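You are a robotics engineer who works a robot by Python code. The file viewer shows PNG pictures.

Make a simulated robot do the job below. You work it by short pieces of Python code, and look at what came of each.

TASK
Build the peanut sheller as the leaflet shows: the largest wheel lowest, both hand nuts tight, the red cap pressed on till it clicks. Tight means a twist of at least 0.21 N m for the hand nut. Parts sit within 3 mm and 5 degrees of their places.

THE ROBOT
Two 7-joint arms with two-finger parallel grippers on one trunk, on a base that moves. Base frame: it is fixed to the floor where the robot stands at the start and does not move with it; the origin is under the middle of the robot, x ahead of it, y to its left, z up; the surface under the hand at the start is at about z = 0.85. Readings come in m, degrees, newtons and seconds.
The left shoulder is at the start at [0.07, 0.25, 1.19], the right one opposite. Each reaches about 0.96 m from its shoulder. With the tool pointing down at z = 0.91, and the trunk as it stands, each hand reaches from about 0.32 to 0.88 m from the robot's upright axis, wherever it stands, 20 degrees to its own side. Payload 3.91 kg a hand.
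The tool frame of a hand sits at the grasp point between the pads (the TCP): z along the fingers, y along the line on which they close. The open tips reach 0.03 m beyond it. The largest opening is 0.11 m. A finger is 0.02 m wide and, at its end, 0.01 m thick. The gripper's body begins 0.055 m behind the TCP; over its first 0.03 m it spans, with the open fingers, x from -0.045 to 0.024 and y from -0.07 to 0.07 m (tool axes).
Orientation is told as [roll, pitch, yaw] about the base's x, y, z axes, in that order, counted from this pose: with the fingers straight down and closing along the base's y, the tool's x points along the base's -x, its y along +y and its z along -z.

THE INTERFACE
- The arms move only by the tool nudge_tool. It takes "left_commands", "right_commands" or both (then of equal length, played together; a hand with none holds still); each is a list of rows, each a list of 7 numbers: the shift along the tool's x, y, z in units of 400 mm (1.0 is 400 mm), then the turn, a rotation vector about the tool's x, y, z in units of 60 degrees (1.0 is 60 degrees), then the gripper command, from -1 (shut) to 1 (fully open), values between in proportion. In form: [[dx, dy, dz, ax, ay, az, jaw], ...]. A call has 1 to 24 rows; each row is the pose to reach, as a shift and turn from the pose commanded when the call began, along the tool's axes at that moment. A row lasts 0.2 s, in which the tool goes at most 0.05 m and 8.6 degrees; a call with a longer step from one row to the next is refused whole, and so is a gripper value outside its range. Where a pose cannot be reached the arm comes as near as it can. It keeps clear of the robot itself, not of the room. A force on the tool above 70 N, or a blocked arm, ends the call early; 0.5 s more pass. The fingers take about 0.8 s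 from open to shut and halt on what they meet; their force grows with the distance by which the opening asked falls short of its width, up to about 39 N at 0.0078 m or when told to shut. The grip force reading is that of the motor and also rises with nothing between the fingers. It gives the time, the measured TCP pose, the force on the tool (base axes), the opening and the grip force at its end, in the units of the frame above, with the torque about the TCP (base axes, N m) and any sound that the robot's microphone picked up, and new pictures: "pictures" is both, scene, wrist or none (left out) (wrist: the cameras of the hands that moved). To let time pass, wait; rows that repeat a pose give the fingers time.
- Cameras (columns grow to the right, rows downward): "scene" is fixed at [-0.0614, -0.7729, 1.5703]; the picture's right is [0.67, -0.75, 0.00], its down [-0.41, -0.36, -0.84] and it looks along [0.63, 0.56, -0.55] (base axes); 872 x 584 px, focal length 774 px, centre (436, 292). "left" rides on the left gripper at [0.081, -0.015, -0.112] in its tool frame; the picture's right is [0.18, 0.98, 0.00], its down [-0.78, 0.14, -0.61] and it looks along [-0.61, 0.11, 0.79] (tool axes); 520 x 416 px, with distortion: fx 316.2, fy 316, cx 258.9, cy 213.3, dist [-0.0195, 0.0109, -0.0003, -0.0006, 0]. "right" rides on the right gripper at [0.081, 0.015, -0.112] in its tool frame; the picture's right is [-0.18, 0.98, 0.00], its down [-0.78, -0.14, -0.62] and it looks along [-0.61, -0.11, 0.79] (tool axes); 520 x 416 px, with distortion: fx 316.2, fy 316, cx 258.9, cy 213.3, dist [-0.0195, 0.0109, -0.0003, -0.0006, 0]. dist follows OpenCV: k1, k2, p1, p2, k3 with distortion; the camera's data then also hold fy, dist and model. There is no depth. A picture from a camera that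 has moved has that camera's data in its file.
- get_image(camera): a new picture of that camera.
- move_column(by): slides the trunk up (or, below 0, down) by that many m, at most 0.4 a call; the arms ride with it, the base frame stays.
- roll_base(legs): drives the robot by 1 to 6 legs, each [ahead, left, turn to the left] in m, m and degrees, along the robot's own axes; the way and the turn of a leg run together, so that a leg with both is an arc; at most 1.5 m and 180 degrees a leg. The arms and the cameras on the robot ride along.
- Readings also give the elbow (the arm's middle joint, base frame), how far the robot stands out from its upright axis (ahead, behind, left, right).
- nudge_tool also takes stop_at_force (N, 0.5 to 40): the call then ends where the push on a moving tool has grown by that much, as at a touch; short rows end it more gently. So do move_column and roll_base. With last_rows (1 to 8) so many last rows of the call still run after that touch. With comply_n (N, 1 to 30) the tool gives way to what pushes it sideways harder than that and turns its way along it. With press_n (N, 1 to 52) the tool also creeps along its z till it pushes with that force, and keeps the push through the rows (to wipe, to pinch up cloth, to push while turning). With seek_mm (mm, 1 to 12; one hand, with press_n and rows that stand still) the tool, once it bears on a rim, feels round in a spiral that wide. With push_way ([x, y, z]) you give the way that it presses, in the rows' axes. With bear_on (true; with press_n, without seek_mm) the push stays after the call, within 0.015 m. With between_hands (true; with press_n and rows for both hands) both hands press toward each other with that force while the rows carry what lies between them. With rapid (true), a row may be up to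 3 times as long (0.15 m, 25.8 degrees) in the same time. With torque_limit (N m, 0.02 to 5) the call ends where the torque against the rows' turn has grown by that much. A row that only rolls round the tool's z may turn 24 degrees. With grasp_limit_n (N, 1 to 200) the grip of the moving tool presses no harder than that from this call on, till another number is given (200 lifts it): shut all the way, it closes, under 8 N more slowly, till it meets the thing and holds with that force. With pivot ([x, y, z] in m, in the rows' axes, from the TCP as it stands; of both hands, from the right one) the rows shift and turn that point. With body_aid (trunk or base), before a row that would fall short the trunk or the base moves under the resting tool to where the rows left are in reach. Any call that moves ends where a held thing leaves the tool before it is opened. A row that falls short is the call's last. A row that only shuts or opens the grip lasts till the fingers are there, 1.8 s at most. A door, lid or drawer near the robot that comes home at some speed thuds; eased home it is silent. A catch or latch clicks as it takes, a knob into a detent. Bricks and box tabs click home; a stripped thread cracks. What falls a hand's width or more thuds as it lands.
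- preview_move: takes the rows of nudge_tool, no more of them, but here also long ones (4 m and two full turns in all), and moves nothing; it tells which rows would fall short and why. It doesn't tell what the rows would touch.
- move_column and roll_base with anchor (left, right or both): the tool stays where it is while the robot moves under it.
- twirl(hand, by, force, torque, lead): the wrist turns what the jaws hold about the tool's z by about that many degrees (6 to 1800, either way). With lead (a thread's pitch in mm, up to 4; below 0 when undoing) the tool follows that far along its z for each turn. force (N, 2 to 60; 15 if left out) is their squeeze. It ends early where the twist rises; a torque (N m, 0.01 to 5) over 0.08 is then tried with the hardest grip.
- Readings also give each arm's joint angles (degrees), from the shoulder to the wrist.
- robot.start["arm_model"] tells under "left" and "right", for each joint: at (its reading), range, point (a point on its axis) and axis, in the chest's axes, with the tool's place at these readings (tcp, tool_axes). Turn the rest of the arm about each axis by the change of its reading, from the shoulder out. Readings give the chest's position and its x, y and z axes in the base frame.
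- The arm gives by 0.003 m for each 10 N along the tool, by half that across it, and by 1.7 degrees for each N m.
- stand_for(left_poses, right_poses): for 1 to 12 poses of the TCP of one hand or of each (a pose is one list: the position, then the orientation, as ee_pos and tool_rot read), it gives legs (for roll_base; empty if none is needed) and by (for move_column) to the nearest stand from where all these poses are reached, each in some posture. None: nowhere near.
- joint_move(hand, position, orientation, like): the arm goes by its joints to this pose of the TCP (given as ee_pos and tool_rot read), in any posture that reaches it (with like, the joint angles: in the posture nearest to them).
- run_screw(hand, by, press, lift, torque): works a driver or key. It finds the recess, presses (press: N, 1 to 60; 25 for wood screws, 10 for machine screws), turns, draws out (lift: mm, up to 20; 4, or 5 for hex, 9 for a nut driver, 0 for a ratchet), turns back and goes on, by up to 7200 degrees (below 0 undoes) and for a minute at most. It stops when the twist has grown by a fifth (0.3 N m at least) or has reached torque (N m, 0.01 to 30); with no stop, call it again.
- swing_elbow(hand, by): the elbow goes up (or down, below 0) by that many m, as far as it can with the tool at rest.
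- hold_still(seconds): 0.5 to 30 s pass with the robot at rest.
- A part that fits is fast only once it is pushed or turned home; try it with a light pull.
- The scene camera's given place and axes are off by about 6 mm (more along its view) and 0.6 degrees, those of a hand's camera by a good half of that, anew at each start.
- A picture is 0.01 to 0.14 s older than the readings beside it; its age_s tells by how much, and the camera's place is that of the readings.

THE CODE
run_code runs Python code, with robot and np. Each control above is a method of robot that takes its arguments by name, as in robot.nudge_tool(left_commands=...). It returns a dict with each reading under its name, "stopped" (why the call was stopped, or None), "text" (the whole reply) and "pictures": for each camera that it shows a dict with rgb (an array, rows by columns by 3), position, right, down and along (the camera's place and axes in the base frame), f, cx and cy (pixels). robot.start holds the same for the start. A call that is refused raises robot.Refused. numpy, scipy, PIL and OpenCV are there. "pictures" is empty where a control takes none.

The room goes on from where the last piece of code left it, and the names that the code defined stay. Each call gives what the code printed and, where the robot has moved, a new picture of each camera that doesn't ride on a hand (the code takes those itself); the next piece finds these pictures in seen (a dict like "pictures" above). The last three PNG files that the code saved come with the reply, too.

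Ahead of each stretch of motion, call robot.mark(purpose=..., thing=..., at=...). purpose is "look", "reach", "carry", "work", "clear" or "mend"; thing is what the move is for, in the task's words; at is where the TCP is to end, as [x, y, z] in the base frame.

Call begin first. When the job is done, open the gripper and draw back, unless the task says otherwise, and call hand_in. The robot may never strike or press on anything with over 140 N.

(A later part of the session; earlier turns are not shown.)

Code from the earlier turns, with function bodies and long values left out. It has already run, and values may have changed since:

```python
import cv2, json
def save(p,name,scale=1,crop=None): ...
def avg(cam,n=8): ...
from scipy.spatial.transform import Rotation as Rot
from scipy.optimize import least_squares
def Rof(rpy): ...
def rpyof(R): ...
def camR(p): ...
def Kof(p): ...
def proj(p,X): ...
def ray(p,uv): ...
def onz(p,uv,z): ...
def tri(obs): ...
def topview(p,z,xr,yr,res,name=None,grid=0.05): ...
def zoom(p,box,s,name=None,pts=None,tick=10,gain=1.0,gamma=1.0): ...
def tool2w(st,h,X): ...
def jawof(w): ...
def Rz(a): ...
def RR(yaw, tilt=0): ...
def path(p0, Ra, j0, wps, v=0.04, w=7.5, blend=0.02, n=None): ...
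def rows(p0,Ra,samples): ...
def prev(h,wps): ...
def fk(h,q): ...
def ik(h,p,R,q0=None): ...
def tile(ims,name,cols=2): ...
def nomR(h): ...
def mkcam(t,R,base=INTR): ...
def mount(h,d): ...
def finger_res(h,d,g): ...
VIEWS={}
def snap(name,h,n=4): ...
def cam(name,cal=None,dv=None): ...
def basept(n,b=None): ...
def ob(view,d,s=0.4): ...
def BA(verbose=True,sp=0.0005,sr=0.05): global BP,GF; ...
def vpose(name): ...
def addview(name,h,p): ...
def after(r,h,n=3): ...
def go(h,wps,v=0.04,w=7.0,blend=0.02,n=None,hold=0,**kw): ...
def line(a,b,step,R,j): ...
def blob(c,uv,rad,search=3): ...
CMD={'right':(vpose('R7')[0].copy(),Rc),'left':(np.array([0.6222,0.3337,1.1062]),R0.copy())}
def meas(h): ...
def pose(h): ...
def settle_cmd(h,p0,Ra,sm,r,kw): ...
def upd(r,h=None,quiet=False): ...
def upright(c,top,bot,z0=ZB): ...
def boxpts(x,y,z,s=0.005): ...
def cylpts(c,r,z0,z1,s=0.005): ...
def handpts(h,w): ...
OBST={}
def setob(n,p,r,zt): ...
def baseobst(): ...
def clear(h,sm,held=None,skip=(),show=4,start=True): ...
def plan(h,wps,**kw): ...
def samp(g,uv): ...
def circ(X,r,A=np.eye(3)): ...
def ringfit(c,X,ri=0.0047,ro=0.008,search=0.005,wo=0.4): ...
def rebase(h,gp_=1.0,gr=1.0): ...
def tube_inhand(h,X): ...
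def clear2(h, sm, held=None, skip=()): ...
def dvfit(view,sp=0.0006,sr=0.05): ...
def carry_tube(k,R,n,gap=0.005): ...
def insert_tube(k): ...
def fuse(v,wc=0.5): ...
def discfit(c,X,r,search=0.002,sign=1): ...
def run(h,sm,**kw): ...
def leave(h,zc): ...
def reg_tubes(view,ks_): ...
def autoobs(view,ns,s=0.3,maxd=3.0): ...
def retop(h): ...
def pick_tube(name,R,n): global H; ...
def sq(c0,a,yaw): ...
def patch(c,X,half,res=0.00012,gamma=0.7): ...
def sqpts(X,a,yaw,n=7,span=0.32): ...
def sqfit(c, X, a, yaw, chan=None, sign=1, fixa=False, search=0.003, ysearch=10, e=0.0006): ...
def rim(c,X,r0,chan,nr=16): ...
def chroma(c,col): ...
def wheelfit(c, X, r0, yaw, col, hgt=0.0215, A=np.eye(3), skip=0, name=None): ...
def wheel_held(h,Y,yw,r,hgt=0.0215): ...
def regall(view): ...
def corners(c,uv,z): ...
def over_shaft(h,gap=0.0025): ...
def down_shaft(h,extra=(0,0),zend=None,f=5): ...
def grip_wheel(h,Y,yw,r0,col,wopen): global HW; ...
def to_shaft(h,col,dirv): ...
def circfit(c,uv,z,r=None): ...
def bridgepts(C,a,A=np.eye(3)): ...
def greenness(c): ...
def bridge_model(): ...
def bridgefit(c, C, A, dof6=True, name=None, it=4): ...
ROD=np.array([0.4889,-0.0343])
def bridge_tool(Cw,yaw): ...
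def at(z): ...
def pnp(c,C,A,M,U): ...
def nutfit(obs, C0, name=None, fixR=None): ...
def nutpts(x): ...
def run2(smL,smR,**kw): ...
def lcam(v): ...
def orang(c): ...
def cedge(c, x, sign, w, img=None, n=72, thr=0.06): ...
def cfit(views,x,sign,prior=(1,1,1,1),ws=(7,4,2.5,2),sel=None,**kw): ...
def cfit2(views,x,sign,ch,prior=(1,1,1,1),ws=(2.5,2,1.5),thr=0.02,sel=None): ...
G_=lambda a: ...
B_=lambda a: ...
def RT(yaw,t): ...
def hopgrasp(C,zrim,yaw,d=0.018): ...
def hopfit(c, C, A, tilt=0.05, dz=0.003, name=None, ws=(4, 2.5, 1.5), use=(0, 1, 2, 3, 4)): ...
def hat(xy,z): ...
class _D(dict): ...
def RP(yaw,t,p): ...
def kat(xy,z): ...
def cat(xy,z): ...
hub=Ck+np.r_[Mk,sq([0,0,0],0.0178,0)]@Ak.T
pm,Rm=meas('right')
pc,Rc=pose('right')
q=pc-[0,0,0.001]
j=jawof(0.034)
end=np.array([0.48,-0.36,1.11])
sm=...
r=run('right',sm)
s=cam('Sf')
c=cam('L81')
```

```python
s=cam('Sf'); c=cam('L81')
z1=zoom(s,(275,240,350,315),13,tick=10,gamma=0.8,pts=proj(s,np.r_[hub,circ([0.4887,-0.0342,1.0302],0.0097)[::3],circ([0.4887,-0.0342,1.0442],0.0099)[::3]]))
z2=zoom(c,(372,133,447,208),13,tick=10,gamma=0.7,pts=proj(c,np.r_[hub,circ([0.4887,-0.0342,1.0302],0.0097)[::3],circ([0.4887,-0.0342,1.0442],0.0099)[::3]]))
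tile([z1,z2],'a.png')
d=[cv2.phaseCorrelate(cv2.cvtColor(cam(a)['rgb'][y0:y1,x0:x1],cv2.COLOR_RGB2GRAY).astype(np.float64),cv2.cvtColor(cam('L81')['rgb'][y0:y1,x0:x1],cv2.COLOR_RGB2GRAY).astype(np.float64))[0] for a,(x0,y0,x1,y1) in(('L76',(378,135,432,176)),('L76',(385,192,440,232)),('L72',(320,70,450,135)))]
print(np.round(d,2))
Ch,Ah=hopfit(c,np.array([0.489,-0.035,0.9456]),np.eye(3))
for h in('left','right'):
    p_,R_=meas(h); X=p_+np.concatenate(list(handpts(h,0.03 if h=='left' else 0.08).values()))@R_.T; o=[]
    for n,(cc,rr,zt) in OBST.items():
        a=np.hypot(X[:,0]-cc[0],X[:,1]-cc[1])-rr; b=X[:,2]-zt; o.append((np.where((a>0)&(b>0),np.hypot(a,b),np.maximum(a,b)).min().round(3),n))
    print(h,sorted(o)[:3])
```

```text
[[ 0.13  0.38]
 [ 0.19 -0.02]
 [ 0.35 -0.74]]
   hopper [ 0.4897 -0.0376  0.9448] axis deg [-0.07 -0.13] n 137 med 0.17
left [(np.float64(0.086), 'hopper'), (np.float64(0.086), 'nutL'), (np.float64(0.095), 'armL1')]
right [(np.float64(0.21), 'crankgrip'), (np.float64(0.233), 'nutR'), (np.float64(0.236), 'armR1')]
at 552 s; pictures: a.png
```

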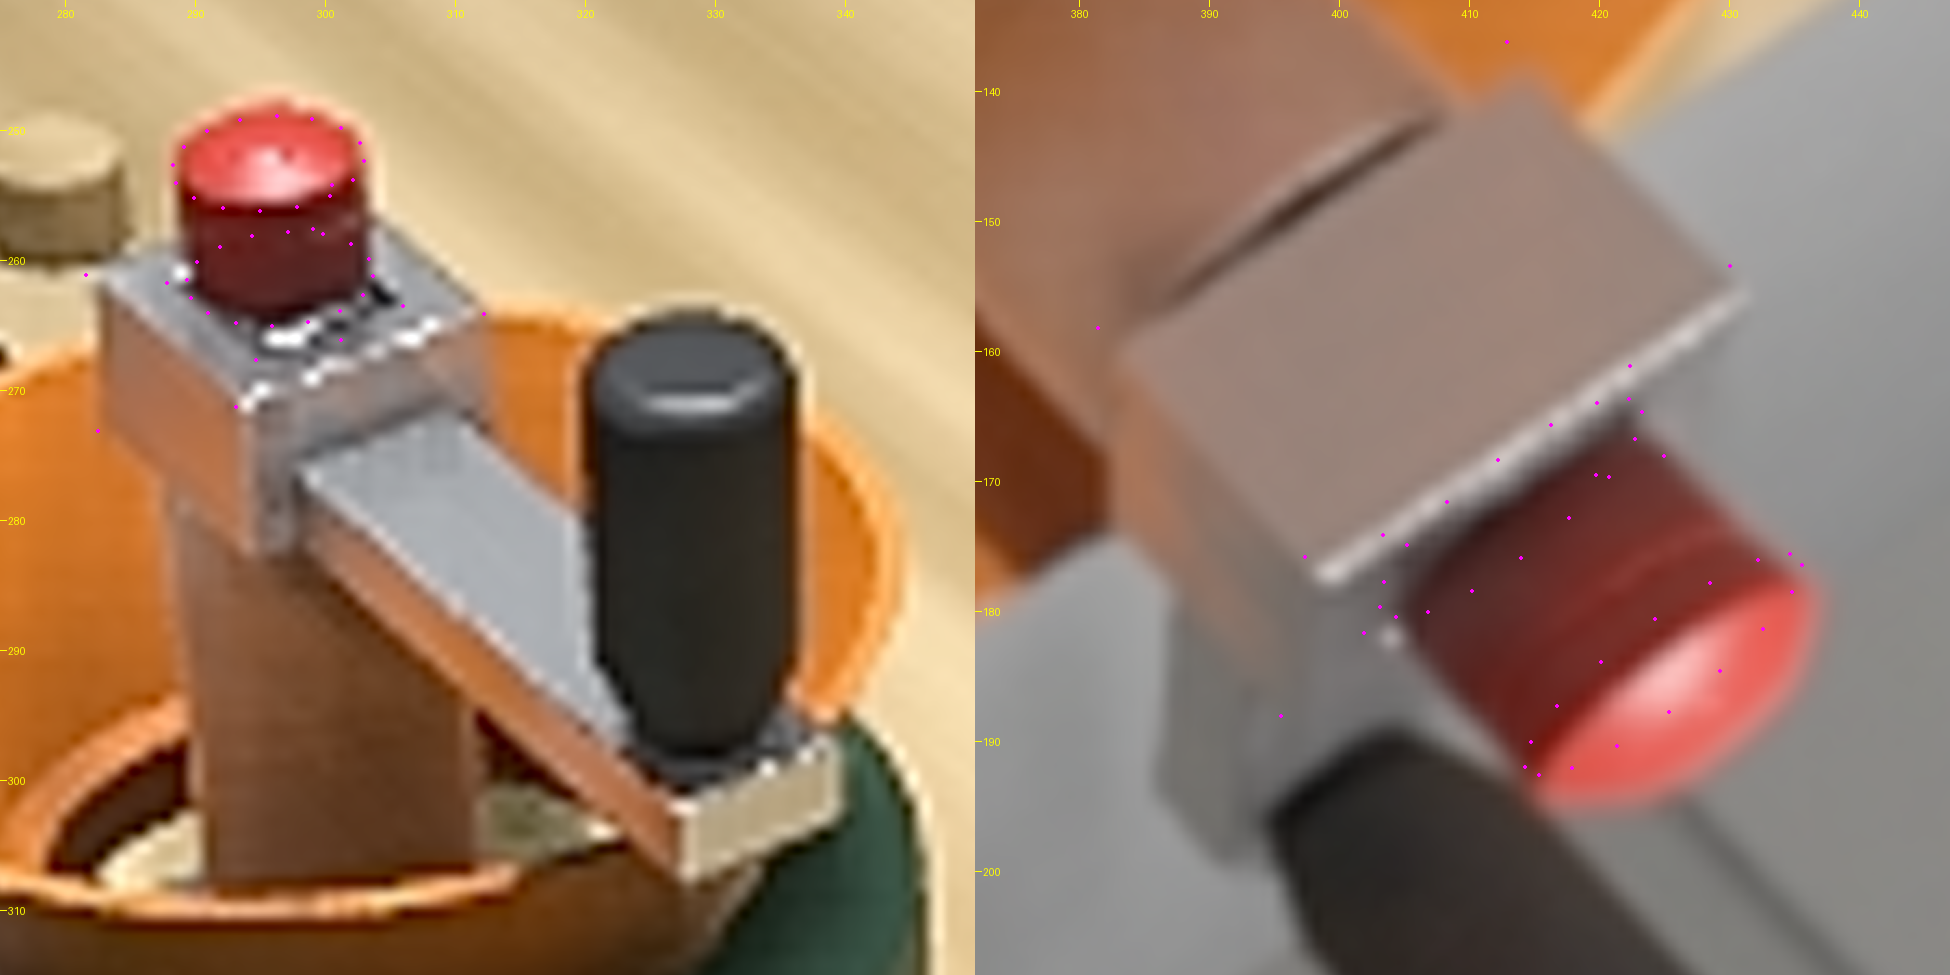

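```python
tile([zoom(cam(v),(378,135,448,235),8,tick=10,gamma=0.6) for v in('L74','L75','L81')],'a.png',cols=3)
ims=[]
for v in list(VIEWS):
    if VIEWS[v]['h']=='scene' or v in('L62','L63','L64','L70','L72','R41','L34','L0','R21','R20','R22'):
        cc=cam(v); u=proj(cc,np.array([[0.684,-0.115,0.89]]))[0]; print(v,u.round(),end='; ')
tile([zoom(cam('L62'),(0,185,140,255),7,tick=10,gamma=0.7),zoom(cam('Sf'),(275,240,350,315),7,tick=10,gamma=0.7)],'b.png')
```

```text
S0 [434. 309.]; L0 [-225.   47.]; S1 [434. 309.]; S2 [434. 309.]; S3 [434. 309.]; tmp [434. 309.]; L34 [-15. 141.]; S4 [434. 309.]; S5 [434. 309.]; S6 [434. 309.]; S7 [434. 309.]; R20 [604. 366.]; R21 [249. 221.]; R22 [211. 245.]; S8 [434. 309.]; Sx [434. 309.]; Sy [434. 309.]; L62 [ 31. 222.]; L63 [ 31. 223.]; L64 [ 23. 227.]; Sz [434. 309.]; L70 [440.   7.]; Sh [434. 309.]; L72 [487.  -7.]; R41 [270. 264.]; Sc [434. 309.]; Sf [434. 309.];
at 552 s; pictures: a.png, b.png
```

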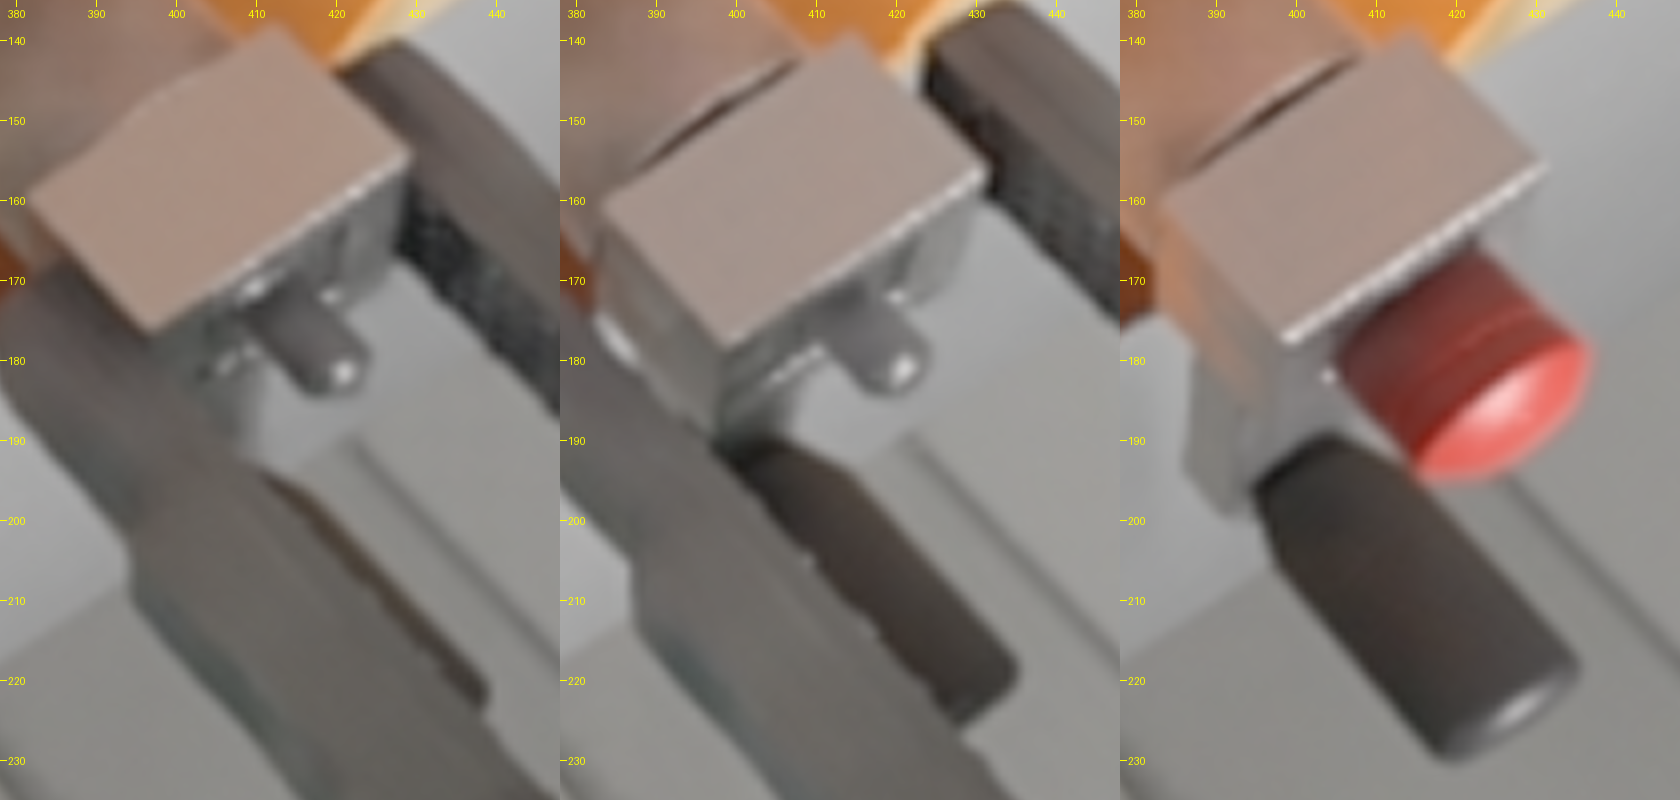

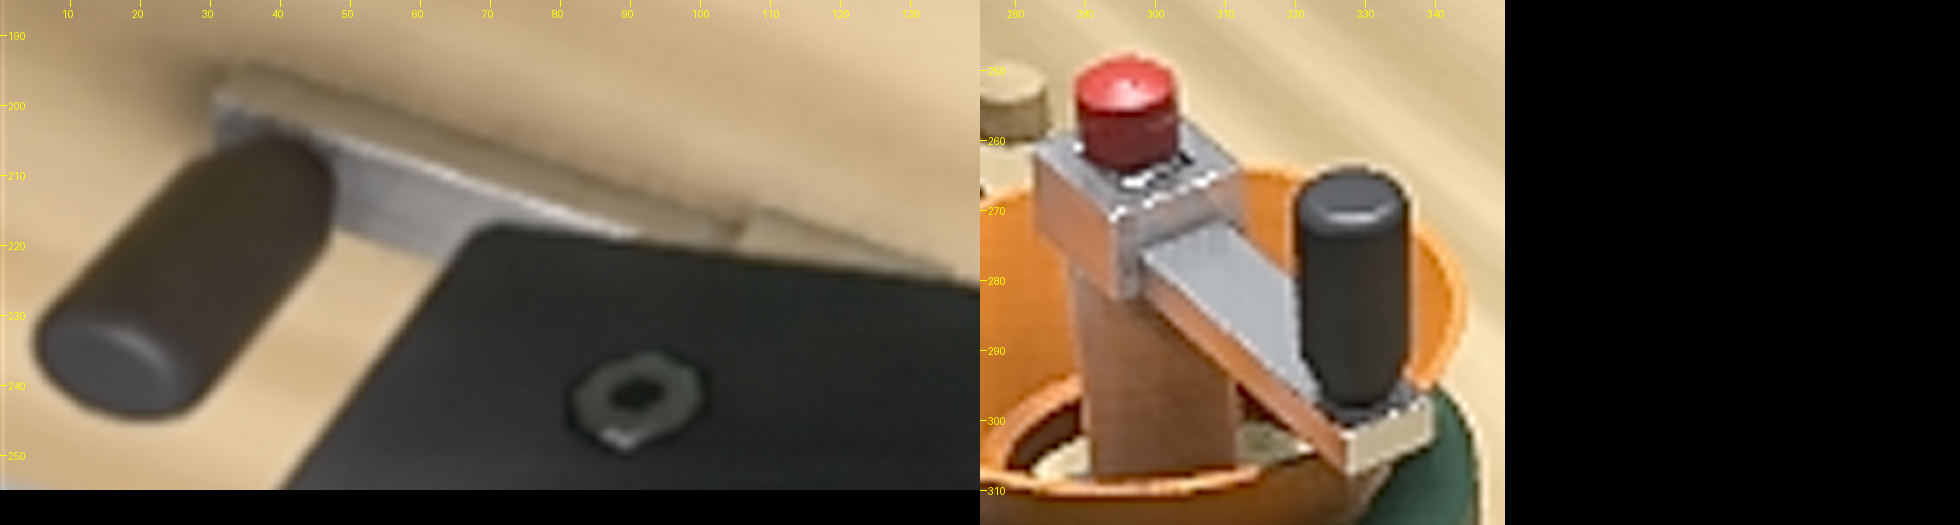

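```python
c=cam('L74'); A0=Rz(-8.4); C0=np.array([0.4884,-0.0343,1.0285])
Ml=np.array([[0.010,-0.075,0.037],[.015,.015,0],[-.015,.015,0],[.015,.015,-.02],[-.015,.015,-.02]])
dU=np.array([(435.3-439.2,218.5-221.5),(2.5,2.0),(1.8,1.6),(414.3-412,138.8-137.7),(383.3-381.5,160.5-159.5)])
def f(x):
    A=A0@Rot.from_euler('xz',[x[0],x[1]],degrees=True).as_matrix(); piv=np.array([0,-0.015,-0.02])
    P=C0+A0@piv+A0@[x[2],x[3],0]+(Ml-piv)@A.T
    return np.r_[((proj(c,P)-proj(c,C0+Ml@A0.T)-dU)/0.4).ravel(),x[1]/1.0,x[2]/0.0005,x[3]/0.0007]
s_=least_squares(f,np.zeros(4),x_scale=[1,1,1e-3,1e-3]); print('tilt, yaw, shift',s_.x,s_.fun.round(1))
# arm slope: scene picture, arm 20 wide; length and top height from the picture of it lying on the board
s=cam('Sf'); s1=cam('Sh'); print('arm root on board',[onz(s1,np.array([[405.3,305.5]]),z) for z in(0.872,0.873,0.874)])
print('arm end on board',[onz(cam('L62'),np.array([[30.5,198.5]]),z) for z in(0.872,0.873,0.874)])
def g(x):
    A=Rz(x[1])@Rot.from_euler('x',x[0],degrees=True).as_matrix(); C=x[2:5]; L,h,w=x[5:8]
    Ms=np.array([[-w,-.015,h],[w,-.015,h],[-w,-L,h],[w,-L,h],[-.015,.015,0],[.015,-.015,0],[-.015,-.015,0],[-.015,-.015,-.02]])
    Us=np.array([(297.7,276.5),(310,271.5),(327,302),(339.3,296.7),(282.5,261.3),(312.3,264.2),(293.7,271.2),(294.5,283)])
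    return np.r_[((proj(s,C+Ms@A.T)-Us)/0.4).ravel(),(C-[0.4884,-0.0352,1.029])/0.001,(L-Lk)/0.001,(x[1]+8.7)/0.7]
Xe=onz(cam('L62'),np.array([[30.5,198.5]]),0.873).ravel(); Lk=-(Rz(7.4)@(Xe-[0.694,-0.039,0]))[1]; print('L',Lk)
s_=least_squares(g,np.r_[3,-8.5,C0,Lk,-0.006,0.01],x_scale=[1,1]+[1e-3]*6); print(s_.x,np.abs(s_.fun).max().round(1))
```

```text
tilt, yaw, shift [ 4.2668 -0.2181  0.0002  0.0009] [ 0.4  0.8 -0.7  0.   0.8  0.9 -0.1 -0.2  0.5  0.2 -0.2  0.4  1.3]
arm root on board [array([ 0.6798, -0.0557,  0.872 ]), array([ 0.6788, -0.0567,  0.873 ]), array([ 0.6777, -0.0577,  0.874 ])]
arm end on board [array([ 0.6708, -0.1232,  0.872 ]), array([ 0.6699, -0.1226,  0.873 ]), array([ 0.6689, -0.122 ,  0.874 ])]
L 0.08602736364246406
[ 3.7184 -8.4276  0.489  -0.0356  1.0289  0.0865 -0.0106  0.0097] 1.2
at 552 s; pictures: none, as the robot has not moved
```

Request:
hand_in()

```text
Handed in.
```

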